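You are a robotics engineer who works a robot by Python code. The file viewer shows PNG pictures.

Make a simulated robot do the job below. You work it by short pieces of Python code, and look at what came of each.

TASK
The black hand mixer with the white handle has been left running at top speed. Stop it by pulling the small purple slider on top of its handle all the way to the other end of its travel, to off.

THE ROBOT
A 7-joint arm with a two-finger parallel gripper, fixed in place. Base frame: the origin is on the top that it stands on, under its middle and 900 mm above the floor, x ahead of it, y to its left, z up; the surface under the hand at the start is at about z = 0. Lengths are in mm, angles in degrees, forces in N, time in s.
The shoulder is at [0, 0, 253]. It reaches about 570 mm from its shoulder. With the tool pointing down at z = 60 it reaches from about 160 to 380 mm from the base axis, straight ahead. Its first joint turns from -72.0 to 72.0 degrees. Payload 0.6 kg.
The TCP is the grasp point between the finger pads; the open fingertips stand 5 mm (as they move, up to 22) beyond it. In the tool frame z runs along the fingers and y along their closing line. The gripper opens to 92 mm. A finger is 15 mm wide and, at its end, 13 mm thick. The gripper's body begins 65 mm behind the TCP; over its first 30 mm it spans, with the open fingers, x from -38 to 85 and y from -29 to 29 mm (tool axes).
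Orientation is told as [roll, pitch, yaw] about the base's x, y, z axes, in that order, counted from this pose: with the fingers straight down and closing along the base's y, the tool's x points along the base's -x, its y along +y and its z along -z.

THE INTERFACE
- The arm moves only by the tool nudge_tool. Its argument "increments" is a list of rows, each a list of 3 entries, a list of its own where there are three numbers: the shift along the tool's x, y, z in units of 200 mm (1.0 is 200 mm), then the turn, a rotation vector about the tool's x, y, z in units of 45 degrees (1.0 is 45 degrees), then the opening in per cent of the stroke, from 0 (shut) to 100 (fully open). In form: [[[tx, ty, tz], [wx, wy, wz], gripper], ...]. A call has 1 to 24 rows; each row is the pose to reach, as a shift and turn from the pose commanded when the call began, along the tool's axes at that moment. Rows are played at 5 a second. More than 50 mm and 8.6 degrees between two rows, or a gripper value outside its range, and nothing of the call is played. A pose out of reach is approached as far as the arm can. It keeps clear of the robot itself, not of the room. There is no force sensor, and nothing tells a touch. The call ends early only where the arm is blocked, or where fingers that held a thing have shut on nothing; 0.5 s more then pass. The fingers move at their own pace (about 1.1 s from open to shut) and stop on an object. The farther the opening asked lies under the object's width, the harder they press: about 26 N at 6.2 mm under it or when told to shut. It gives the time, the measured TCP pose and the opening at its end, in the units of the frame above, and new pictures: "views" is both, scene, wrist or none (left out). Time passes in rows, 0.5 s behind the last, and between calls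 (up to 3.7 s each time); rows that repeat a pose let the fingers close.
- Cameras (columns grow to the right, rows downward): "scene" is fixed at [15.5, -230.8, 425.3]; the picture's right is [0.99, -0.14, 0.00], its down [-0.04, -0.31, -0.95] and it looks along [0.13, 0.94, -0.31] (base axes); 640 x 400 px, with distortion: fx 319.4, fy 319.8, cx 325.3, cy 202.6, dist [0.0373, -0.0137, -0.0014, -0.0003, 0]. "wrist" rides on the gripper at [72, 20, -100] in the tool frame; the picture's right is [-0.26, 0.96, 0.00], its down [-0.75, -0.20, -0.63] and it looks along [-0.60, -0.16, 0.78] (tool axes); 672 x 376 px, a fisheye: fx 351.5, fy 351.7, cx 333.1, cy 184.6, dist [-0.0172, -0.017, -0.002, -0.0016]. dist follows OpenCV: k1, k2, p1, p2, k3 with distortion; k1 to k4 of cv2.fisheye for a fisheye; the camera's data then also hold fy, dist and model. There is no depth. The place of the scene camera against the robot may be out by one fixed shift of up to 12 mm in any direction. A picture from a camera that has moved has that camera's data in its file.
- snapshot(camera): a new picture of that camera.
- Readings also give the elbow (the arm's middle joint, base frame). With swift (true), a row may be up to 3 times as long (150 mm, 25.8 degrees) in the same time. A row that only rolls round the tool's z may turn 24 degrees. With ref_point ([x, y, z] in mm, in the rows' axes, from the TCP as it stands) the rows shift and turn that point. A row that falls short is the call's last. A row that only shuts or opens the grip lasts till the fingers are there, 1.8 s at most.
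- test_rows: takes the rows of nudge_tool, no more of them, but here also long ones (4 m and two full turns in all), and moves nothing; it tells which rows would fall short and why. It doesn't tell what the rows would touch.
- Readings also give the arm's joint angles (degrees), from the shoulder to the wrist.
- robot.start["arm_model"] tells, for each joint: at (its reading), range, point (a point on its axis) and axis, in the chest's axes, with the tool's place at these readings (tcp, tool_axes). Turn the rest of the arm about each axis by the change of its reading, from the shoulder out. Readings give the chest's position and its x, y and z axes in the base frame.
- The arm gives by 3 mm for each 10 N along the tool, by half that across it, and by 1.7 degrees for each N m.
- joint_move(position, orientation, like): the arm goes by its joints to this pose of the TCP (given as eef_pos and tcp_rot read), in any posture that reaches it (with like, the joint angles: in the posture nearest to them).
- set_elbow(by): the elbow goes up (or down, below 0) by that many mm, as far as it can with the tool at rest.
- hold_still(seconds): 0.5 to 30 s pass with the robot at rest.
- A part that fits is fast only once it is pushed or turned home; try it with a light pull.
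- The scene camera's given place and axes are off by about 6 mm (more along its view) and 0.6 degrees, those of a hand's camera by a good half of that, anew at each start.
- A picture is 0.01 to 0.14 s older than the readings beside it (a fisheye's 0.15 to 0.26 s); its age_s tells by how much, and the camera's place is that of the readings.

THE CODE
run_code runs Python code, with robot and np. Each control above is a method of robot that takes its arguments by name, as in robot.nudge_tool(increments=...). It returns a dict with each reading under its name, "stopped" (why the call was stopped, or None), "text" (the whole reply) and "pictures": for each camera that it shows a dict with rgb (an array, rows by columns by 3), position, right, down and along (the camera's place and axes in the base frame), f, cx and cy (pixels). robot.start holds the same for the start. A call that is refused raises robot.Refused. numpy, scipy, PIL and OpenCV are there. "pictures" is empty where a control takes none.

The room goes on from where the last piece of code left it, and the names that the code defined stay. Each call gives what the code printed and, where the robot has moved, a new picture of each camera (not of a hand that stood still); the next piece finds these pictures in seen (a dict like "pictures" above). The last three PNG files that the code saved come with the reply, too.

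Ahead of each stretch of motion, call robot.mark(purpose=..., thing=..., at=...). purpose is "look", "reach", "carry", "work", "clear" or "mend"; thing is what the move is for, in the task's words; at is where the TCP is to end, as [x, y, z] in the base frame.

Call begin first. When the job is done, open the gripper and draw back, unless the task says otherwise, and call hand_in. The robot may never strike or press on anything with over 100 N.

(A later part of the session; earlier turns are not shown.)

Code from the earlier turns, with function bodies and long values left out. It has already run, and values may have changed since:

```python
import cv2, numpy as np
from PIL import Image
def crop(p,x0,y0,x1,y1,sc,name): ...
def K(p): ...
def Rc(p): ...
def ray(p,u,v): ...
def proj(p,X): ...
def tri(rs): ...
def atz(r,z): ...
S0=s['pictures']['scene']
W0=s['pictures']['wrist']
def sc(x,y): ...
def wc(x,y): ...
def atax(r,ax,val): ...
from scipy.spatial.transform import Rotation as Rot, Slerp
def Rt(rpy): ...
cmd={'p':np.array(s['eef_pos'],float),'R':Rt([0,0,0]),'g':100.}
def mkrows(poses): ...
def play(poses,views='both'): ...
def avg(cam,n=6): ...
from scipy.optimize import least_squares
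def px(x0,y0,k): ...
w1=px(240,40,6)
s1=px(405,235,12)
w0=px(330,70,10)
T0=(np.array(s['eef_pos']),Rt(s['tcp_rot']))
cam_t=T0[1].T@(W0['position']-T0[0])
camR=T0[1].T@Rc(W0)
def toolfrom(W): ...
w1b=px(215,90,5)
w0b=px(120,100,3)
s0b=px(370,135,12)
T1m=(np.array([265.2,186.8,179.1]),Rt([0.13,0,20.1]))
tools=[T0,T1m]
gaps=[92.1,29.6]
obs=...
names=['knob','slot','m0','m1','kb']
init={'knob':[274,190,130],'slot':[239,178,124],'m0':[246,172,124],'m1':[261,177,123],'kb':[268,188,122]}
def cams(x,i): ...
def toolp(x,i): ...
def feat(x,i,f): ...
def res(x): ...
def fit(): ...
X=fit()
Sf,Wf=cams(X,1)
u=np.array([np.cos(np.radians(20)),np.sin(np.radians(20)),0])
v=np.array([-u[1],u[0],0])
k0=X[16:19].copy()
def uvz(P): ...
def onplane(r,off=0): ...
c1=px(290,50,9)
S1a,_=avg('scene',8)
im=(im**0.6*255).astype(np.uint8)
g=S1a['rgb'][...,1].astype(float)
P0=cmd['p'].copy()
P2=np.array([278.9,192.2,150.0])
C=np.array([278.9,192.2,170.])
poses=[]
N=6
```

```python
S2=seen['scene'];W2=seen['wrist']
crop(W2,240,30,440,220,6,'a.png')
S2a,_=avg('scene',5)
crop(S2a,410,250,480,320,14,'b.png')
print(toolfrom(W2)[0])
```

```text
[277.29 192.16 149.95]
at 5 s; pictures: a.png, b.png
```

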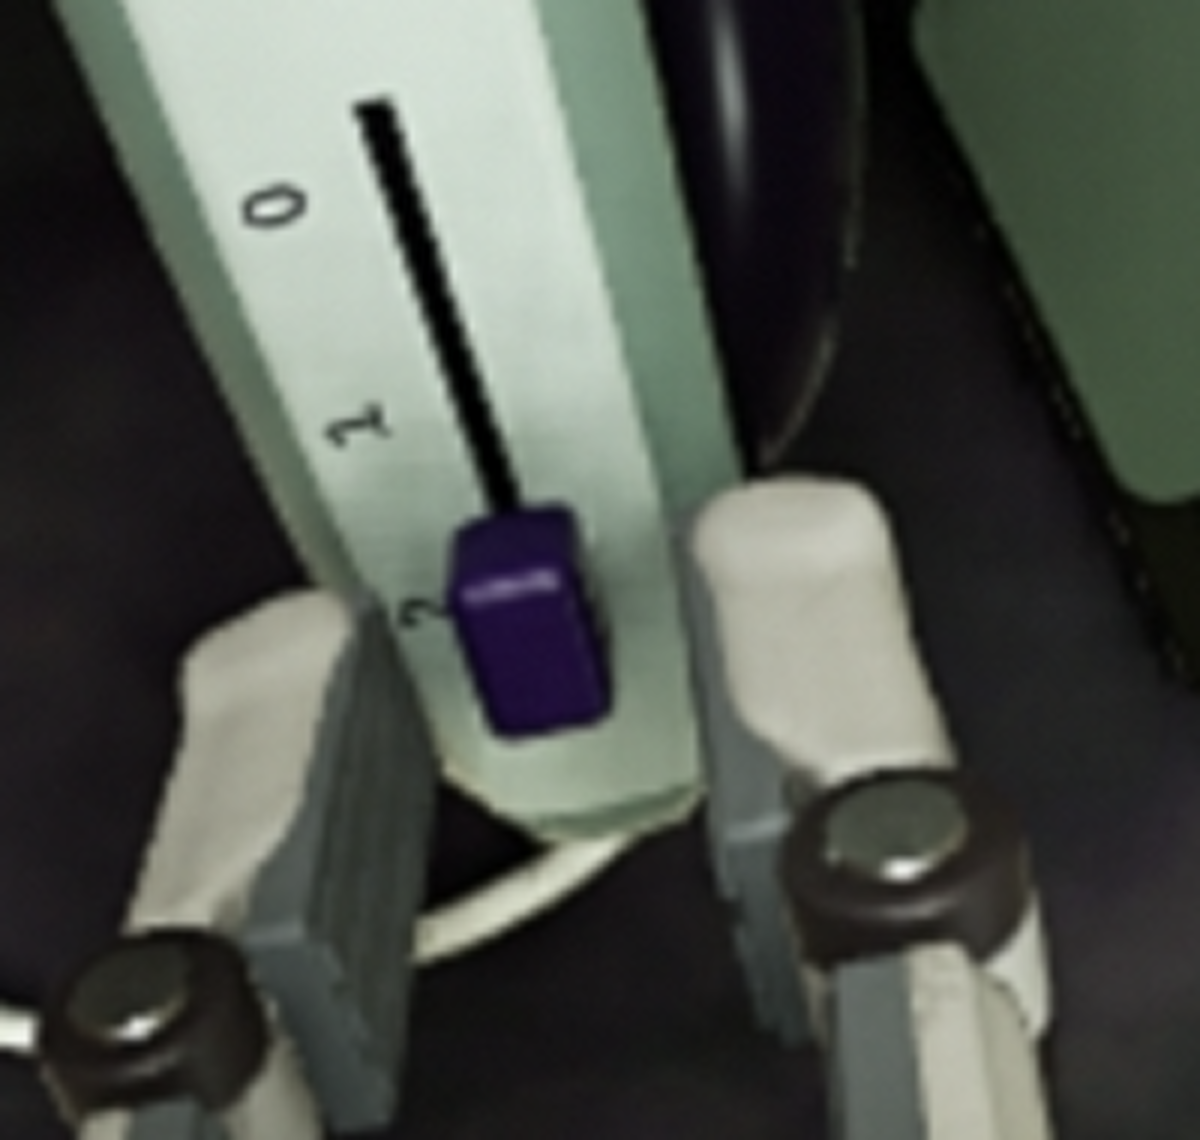

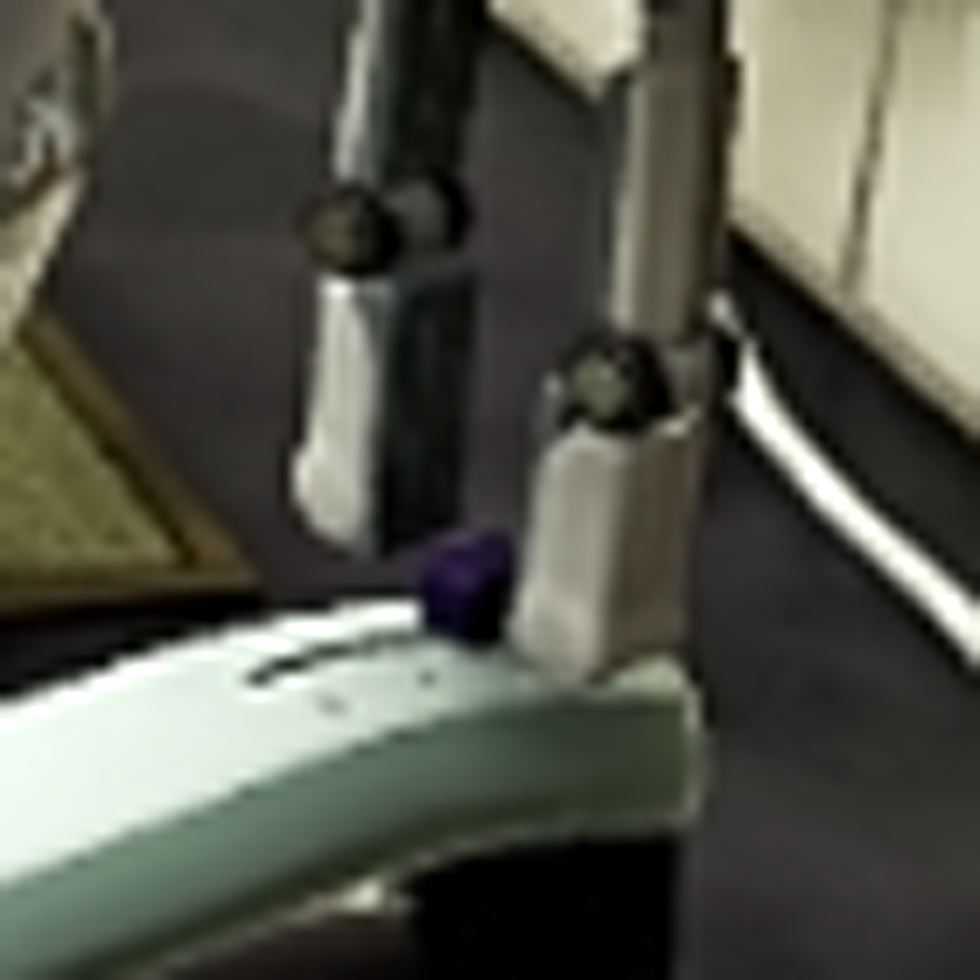

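```python
w2=px(240,30,6);s2=px(410,250,14)
tools.append((np.array([278.5,191.9,149.7]),Rt([0.1,0,20.1])));gaps.append(18.6)
obs+=[('w',2,'knob',w2(532,655),.7),('w',2,'slot',w2(372,102),.5),('w',2,'m0',w2(275,207),.5),('w',2,'m1',w2(359,427),.5),('w',2,'kb',w2(510,512),.7),
('w',2,'tn+',w2(672,517),1.5),('w',2,'tn-',w2(374,590),1.5),('w',2,'tf-',w2(447,780),1.5),('w',2,'cap+',w2(897,827),.7),('w',2,'cap-',w2(128,995),.7),
('s',2,'tn+',s2(376,558),.7),('s',2,'cap+',s2(347,232),.5),('s',2,'cap-',s2(605,385),.5)]
X=fit()
for f in ['tn+','tn-','tf+','tf-']: print(f,uvz(feat(X,2,f)))
for f in names: print(f,uvz(feat(X,2,f)))
```

```text
cost 36.33634909716585 74
scene [ 4.95 -5.15  4.9   0.32  0.25 -0.01] wrist [-3.69  0.85  3.26 -0.05 -0.05 -0.06] finger [ 7.62  8.72 10.03 38.73]
tools [-0.02  0.19 -0.15  4.56 -0.67 -0.69 -0.08 21.31  0.66  0.53  0.2  21.77]
knob [277.48 191.21 131.85] [0.78 0.45 1.41]
slot [243.57 179.08 126.48] [0.58 0.39 1.37]
m0 [250.48 173.59 126.74] [0.6  0.4  1.35]
m1 [265.62 179.1  124.98] [0.78 0.41 1.6 ]
kb [271.72 189.28 123.53] [1.1  0.46 2.13]
('w', 1, 'tn+') [-1.59  1.12]
tn+ [ -6.85   9.5  128.14]
tn- [ -6.81  -9.1  128.11]
tf+ [  8.4    9.52 128.14]
tf- [  8.43  -9.08 128.11]
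knob [ -1.2   -0.4  131.85]
slot [-37.22  -0.19 126.48]
m0 [-32.6   -7.72 126.74]
m1 [-16.49  -7.72 124.98]
kb [ -7.28  -0.24 123.53]
at 5 s; pictures: none, as the robot has not moved
```

```python
P3=cmd['p']-1.5*u-0.5*v+np.array([0,0,-1.0])
robot.mark(purpose="reach",thing="the small purple slider on the hand mixer's handle",at=P3.tolist())
r3=play([(P3,Rt([0,0,20]),20),(P3,Rt([0,0,20]),4)],views='none')
```

```text
time: 5.9
eef_pos: [277.4, 190.4, 148.8]
tcp_rot: [0.1, 0.0, 20.1]
gripper_width: 9.1
joint angles: [-35.4, 44.9, -4.3, 63.9, -9.7, 71.2, 21.5]
elbow: [123.8, 86.4, 372.5]
joints allow a turn about the tool's z of: [230.0, -260.0]
chest position: [0.3, 0.4, 253.0]
chest axes: [[1.0, 0.0, 0.0], [0.0, 1.0, 0.0], [0.0, 0.0, 1.0]]
at 6 s; pictures: scene, wrist
```

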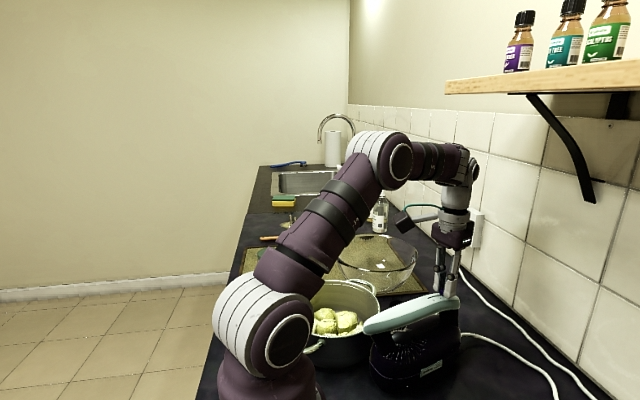

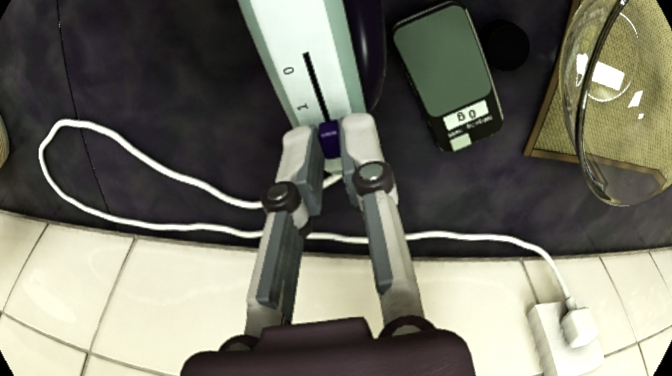

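```python
S3=seen['scene'];W3=seen['wrist']
crop(W3,240,30,440,220,6,'a.png')
crop(S3,410,250,480,320,14,'b.png')
```

```text
at 6 s; pictures: a.png, b.png
```

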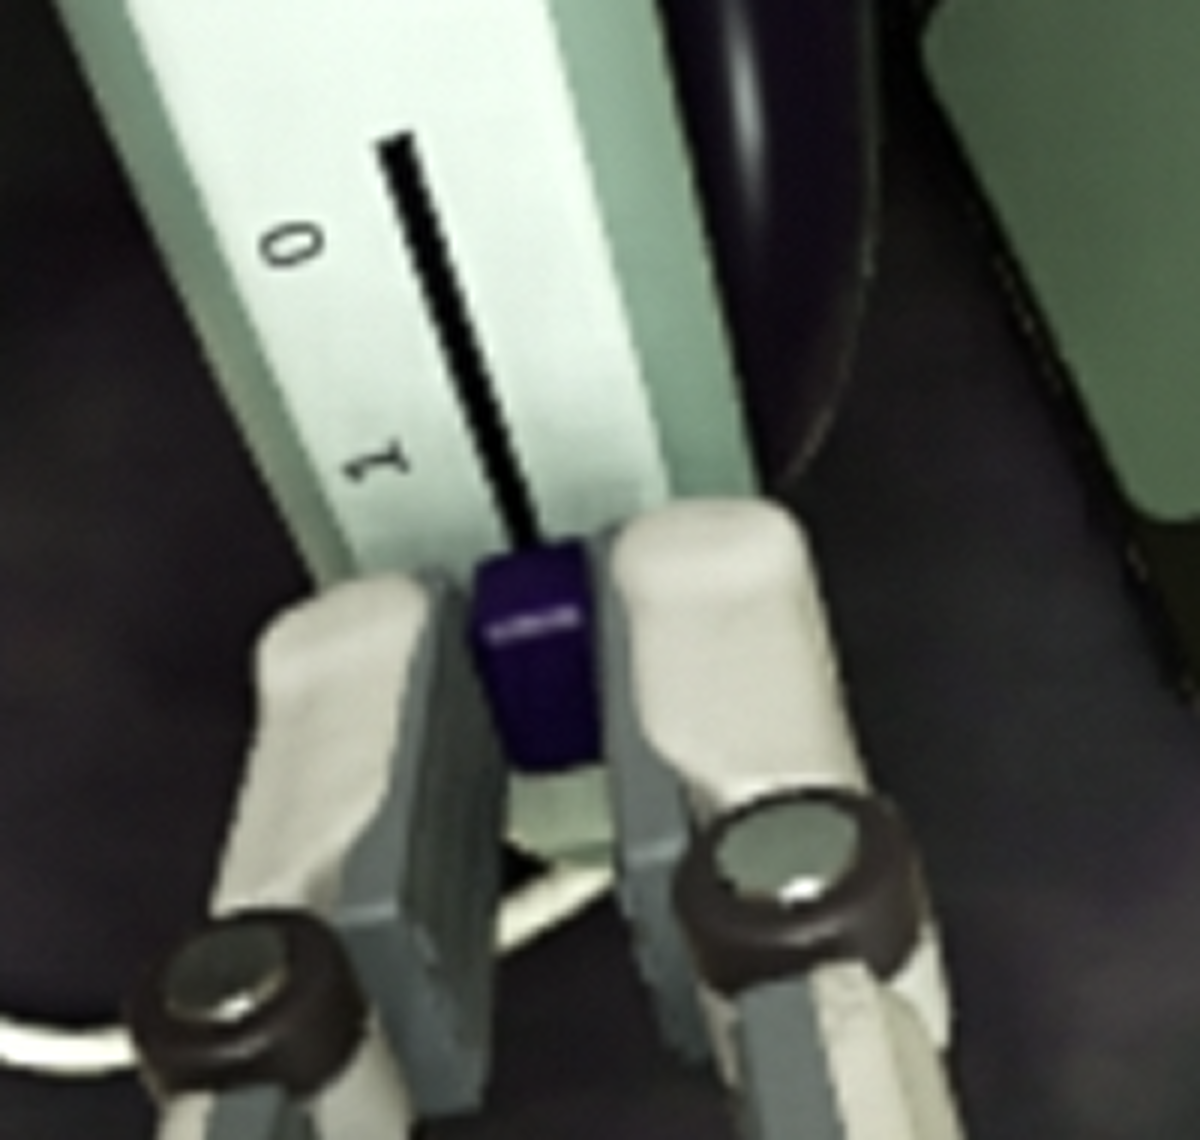

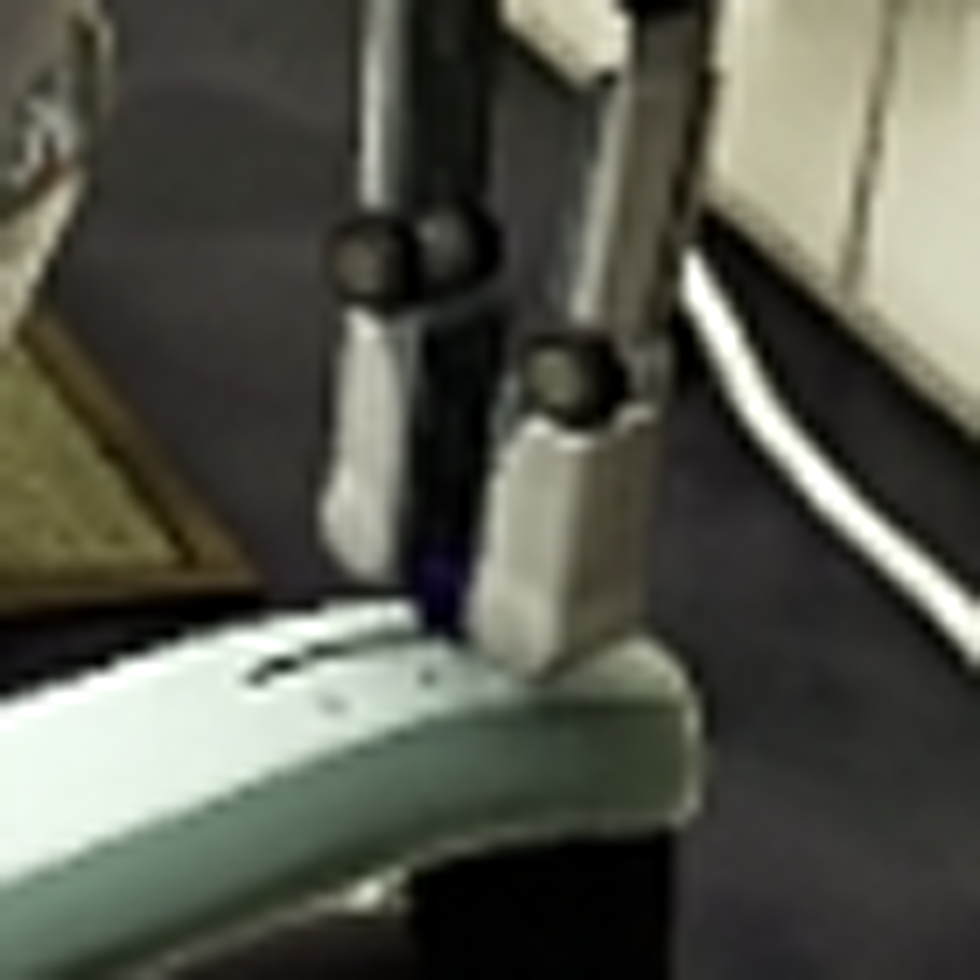

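```python
P0=cmd['p'].copy();P4=P0-33*u+np.array([0,0,1.8])
robot.mark(purpose="work",thing="the small purple slider on the hand mixer's handle",at=P4.tolist())
N=9;poses=[]
for i in range(1,N+1):
    t=i/N; t=0.5*t+0.5*(3*t*t-2*t**3)
    poses.append((P0+(P4-P0)*t,Rt([0,0,20]),4))
r4=play(poses,views='none')
W4=robot.snapshot(camera='wrist')['pictures']['wrist'];S4=robot.snapshot(camera='scene')['pictures']['scene']
crop(W4,240,30,440,220,6,'a.png')
crop(S4,410,250,480,320,14,'b.png')
```

```text
time: 8.2
eef_pos: [248.3, 179.9, 152.2]
tcp_rot: [0.2, -0.2, 20.1]
gripper_width: 9.1
joint angles: [-39.3, 33.9, -6.7, 81.9, -8.5, 63.8, 21.4]
elbow: [99.8, 78.7, 396.7]
joints allow a turn about the tool's z of: [210.0, -240.0]
chest position: [0.3, 0.4, 253.0]
chest axes: [[1.0, 0.0, 0.0], [0.0, 1.0, 0.0], [0.0, 0.0, 1.0]]
at 8 s; pictures: scene, wrist, a.png, b.png
```

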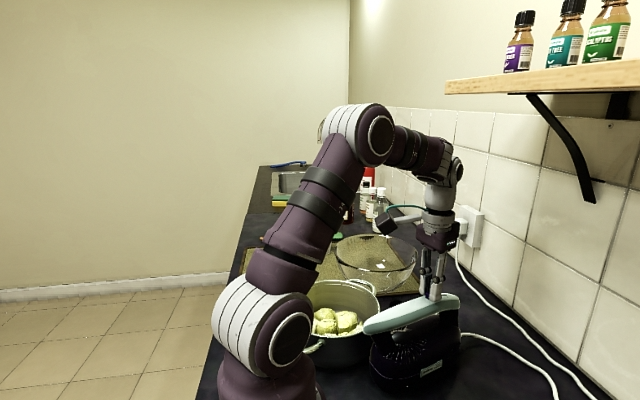

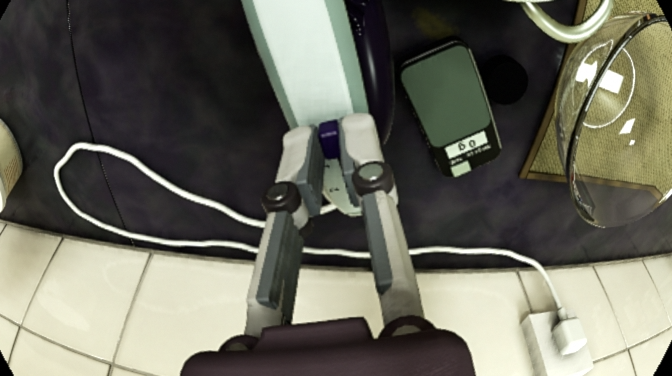

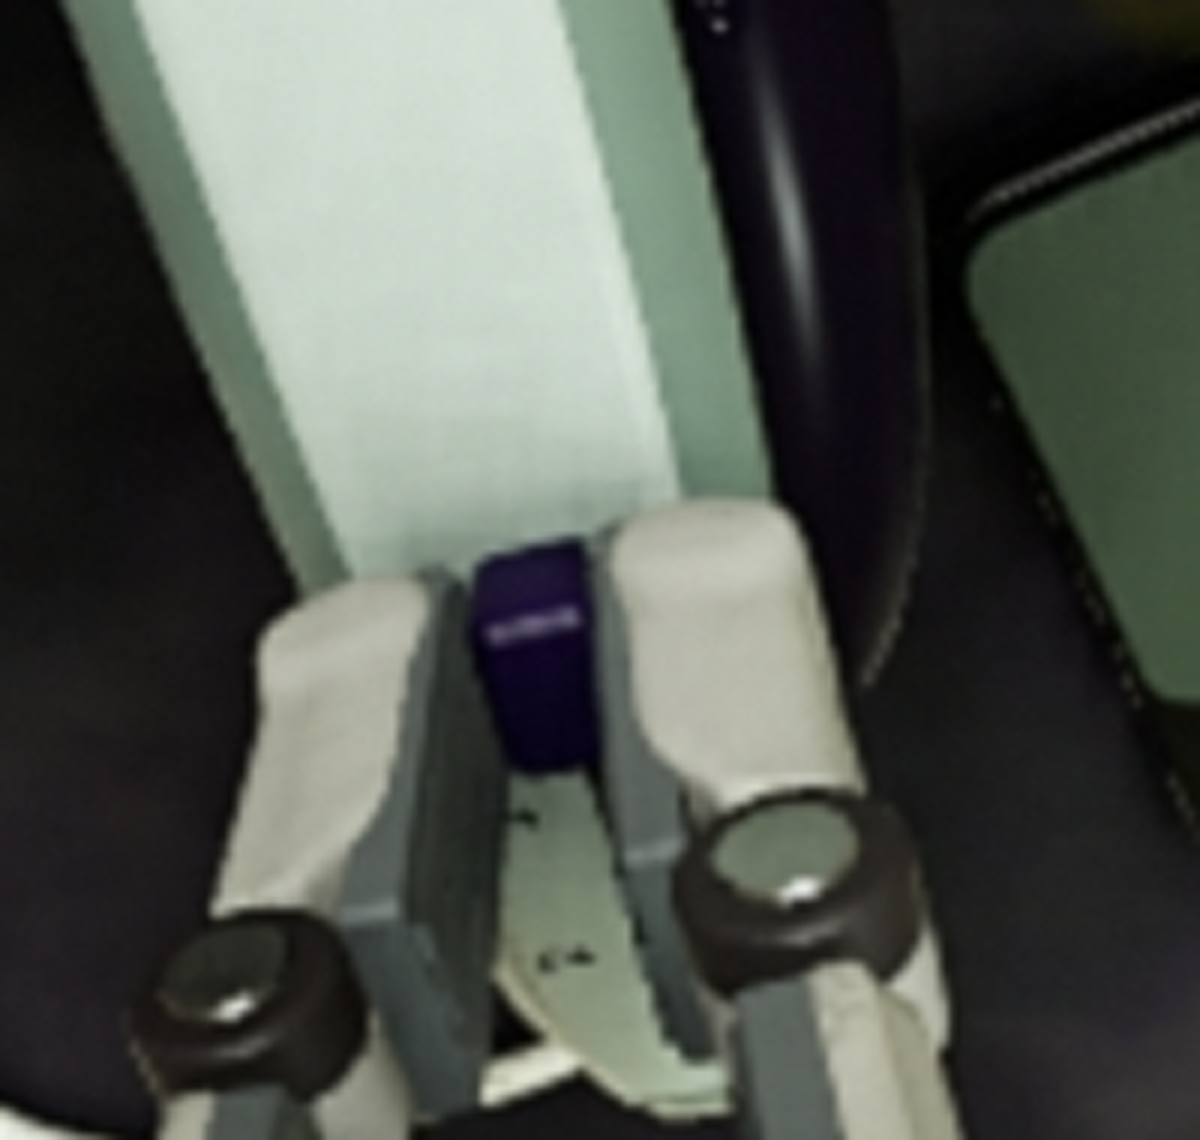

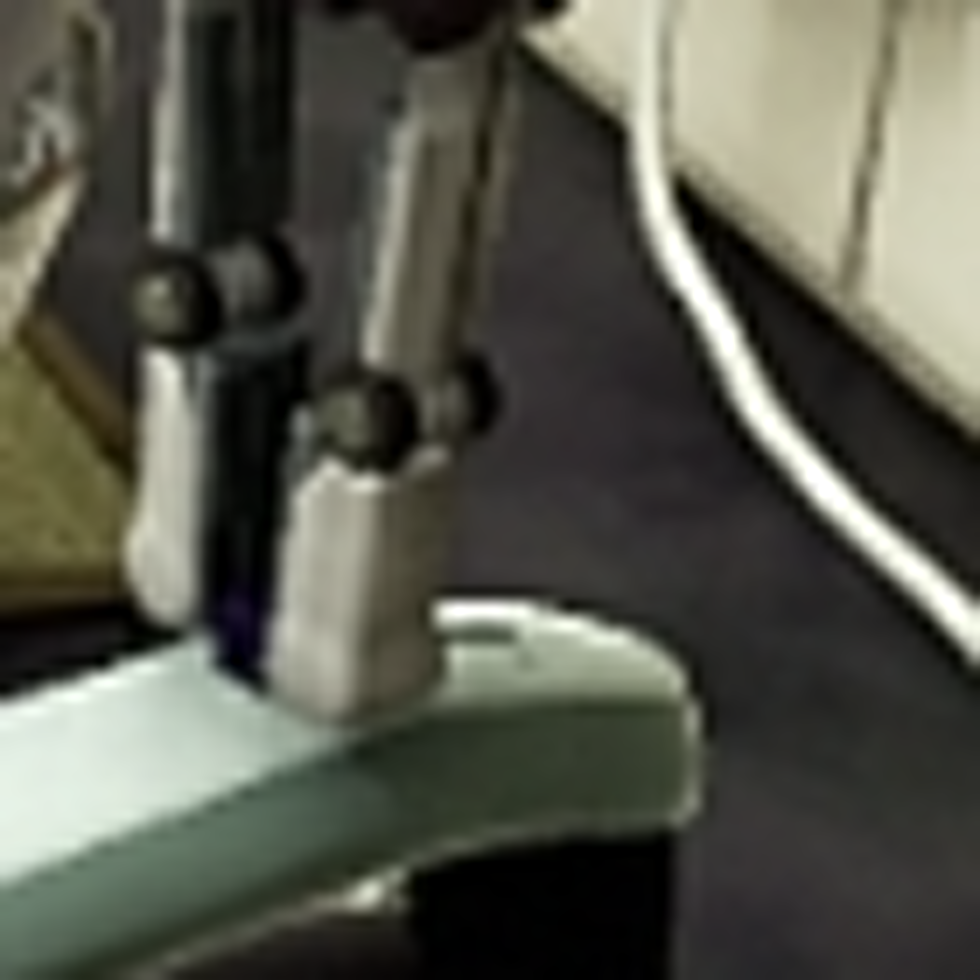

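```python
print('cmd',uvz(cmd['p']),'meas',uvz(np.array(r4['eef_pos'])),uvz(toolfrom(W4)[0]))
print('cmd3',uvz(P3),'meas',uvz(np.array(r3['eef_pos'])),uvz(toolfrom(W3)[0]))
Sf,Wf2=cams(X,2)
m2=onplane(ray(Wf2,*w2(433,607)),-7.72);print('m2 a',uvz(m2))
m2,e=tri([ray(Wf2,*w2(433,607)),ray(Sf,*s2(525,660))]);print('m2 b',uvz(m2),e)
print('far slot end',uvz(onplane(ray(Sf,*s2(520,633)),-0.2)))
def shifted(d):
    W=dict(Wf2);W['position']=Wf2['position']+d;return W
def solve(ob,dz):
    f=lambda d:np.concatenate([proj(shifted(d[0]*u+d[1]*v+np.array([0,0,dz])),P)[0]-np.array(q) for P,q in ob])
    return least_squares(f,[0,0]).x
print('W3',solve([(feat(X,2,'m0'),w2(292,244)),(feat(X,2,'m1'),w2(376,463)),(feat(X,2,'slot'),w2(394,138))],-0.9))
for dz in (2,2.5,3.2): print('W4',dz,solve([(m2,w2(567,961))],dz))
```

```text
cmd [-34.03  -0.45 150.8 ] meas [-32.49  -1.04 152.2 ] [-33.91  -0.   152.3 ]
cmd3 [ -1.03  -0.45 149.  ] meas [ -1.55  -1.13 148.8 ] [ -0.95   0.54 148.95]
m2 a [ -0.76  -7.72 121.56]
m2 b [ -1.16  -7.56 122.3 ] [np.float64(0.0025183090749447174), np.float64(0.002518309075057508)]
far slot end [  6.7   -0.2  119.07]
W3 [-2.27 -0.56]
W4 2 [-33.9   -0.33]
W4 2.5 [-34.3   -0.23]
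W4 3.2 [-34.86  -0.08]
at 8 s; pictures: none, as the robot has not moved
```

```python
P0=cmd['p'].copy();P5=np.array([200,164,235.]);C=P0+np.array([0,0,50.])
robot.mark(purpose="clear",thing="the small purple slider on the hand mixer's handle",at=P5.tolist())
poses=[(P0,Rt([0,0,20]),26)]
N=8
for i in range(1,N+1):
    t=i/N; t=0.5*t+0.5*(3*t*t-2*t**3)
    poses.append(((1-t)**2*P0+2*t*(1-t)*C+t*t*P5,Rt([0,0,20]),min(100,26+74*i/6)))
r5=play(poses,views='none')
W5=robot.snapshot(camera='wrist')['pictures']['wrist'];S5=robot.snapshot(camera='scene')['pictures']['scene']
crop(W5,280,80,400,200,8,'a.png')
crop(S5,350,260,490,400,7,'b.png')
```

```text
time: 11.0
eef_pos: [200.6, 163.2, 234.9]
tcp_rot: [-0.1, 0.1, 20.0]
gripper_width: 92.0
joint angles: [-42.8, 14.3, -5.6, 86.6, -6.6, 79.3, 23.9]
elbow: [54.3, 44.9, 431.0]
joints allow a turn about the tool's z of: [210.0, -250.0]
chest position: [0.3, 0.4, 253.0]
chest axes: [[1.0, 0.0, 0.0], [0.0, 1.0, 0.0], [0.0, 0.0, 1.0]]
at 11 s; pictures: scene, wrist, a.png, b.png
```

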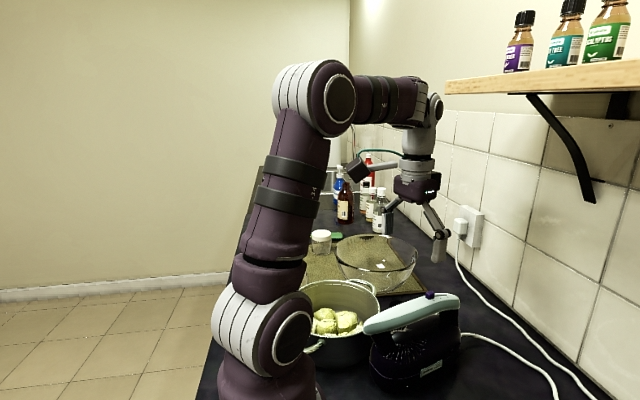

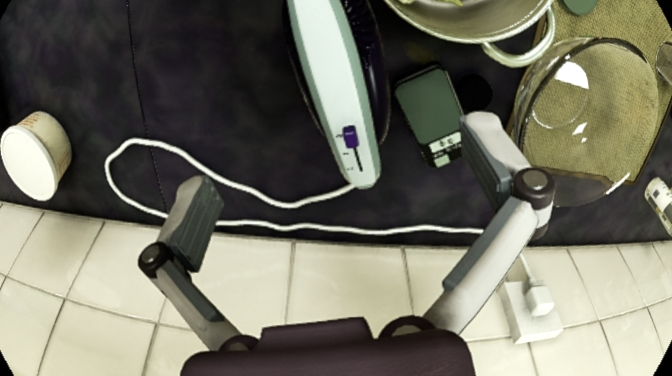

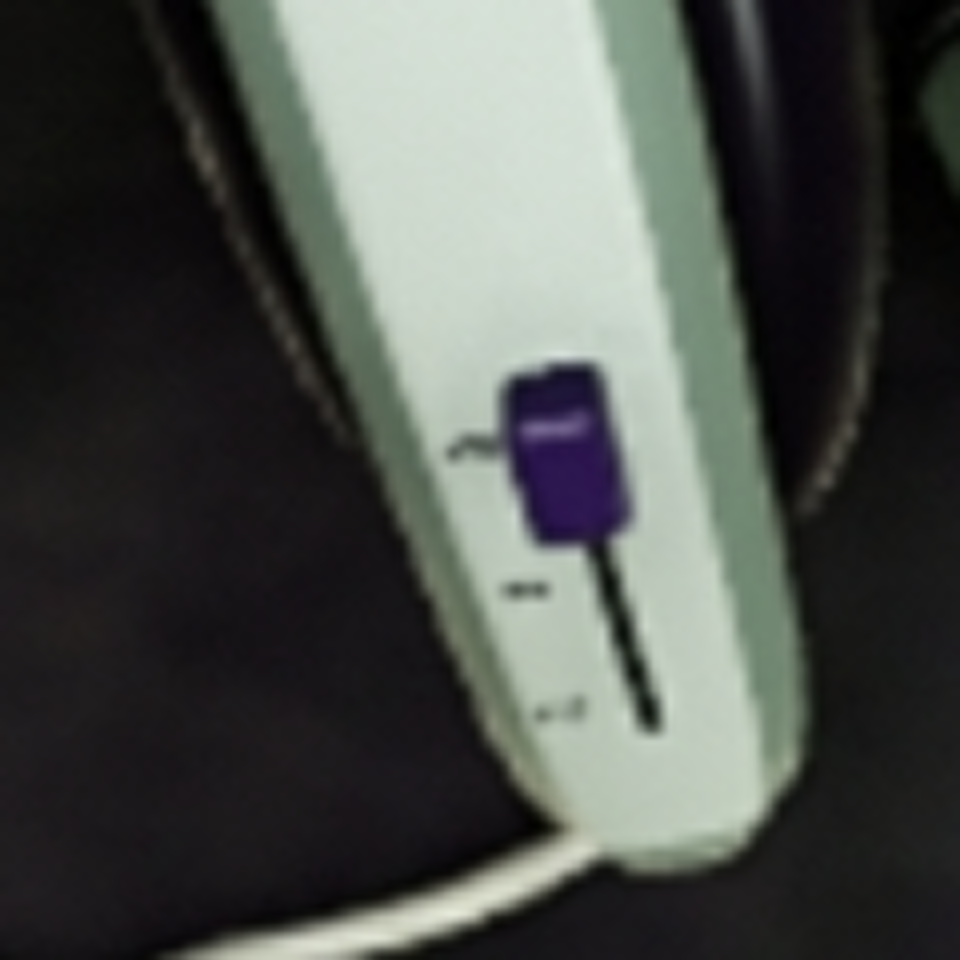

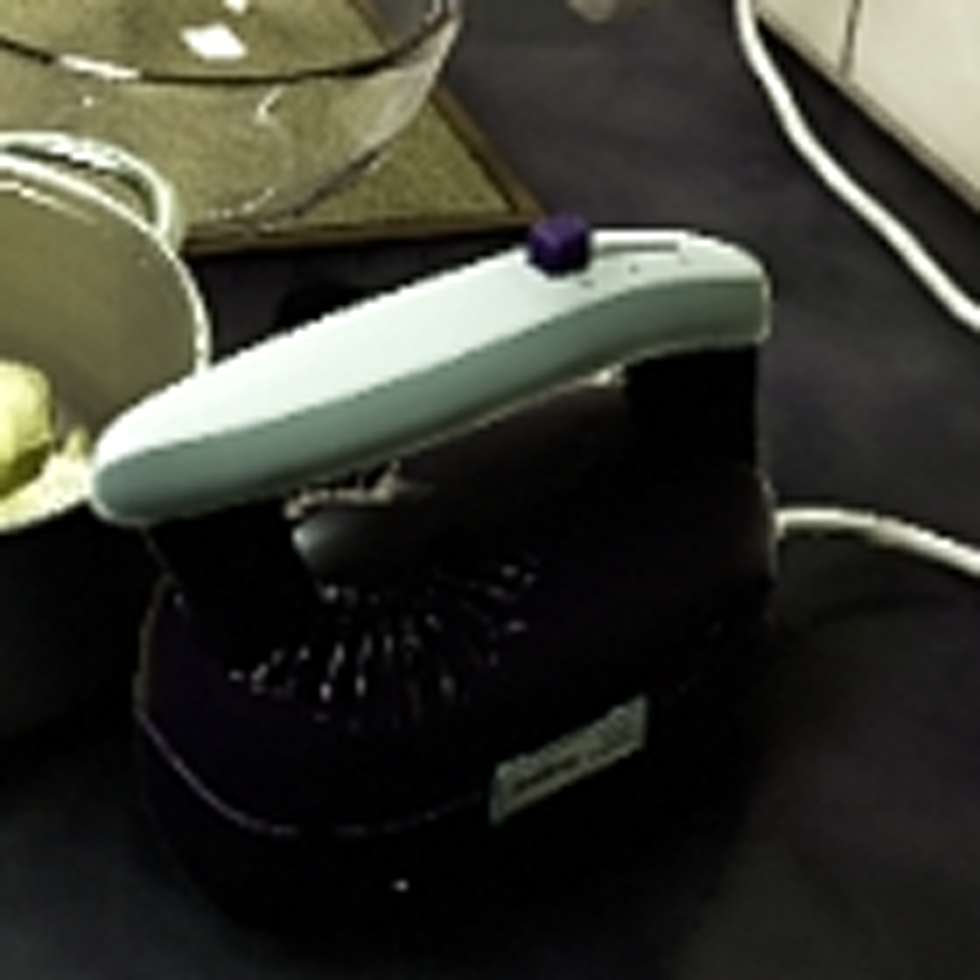

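```python
sa=px(350,260,7)
print('start',uvz(onplane(ray(Sf,*sa(661,209)),-0.3)),'end',uvz(onplane(ray(Sf,*sa(559,229)),-0.3)),'mark0',uvz(feat(X,2,'m0')))
```

```text
start [ -1.44  -0.3  131.78] end [-34.39  -0.3  136.66] mark0 [-32.6   -7.72 126.74]
at 11 s; pictures: none, as the robot has not moved
```

Request:
hand_in()

```text
Handed in.
```

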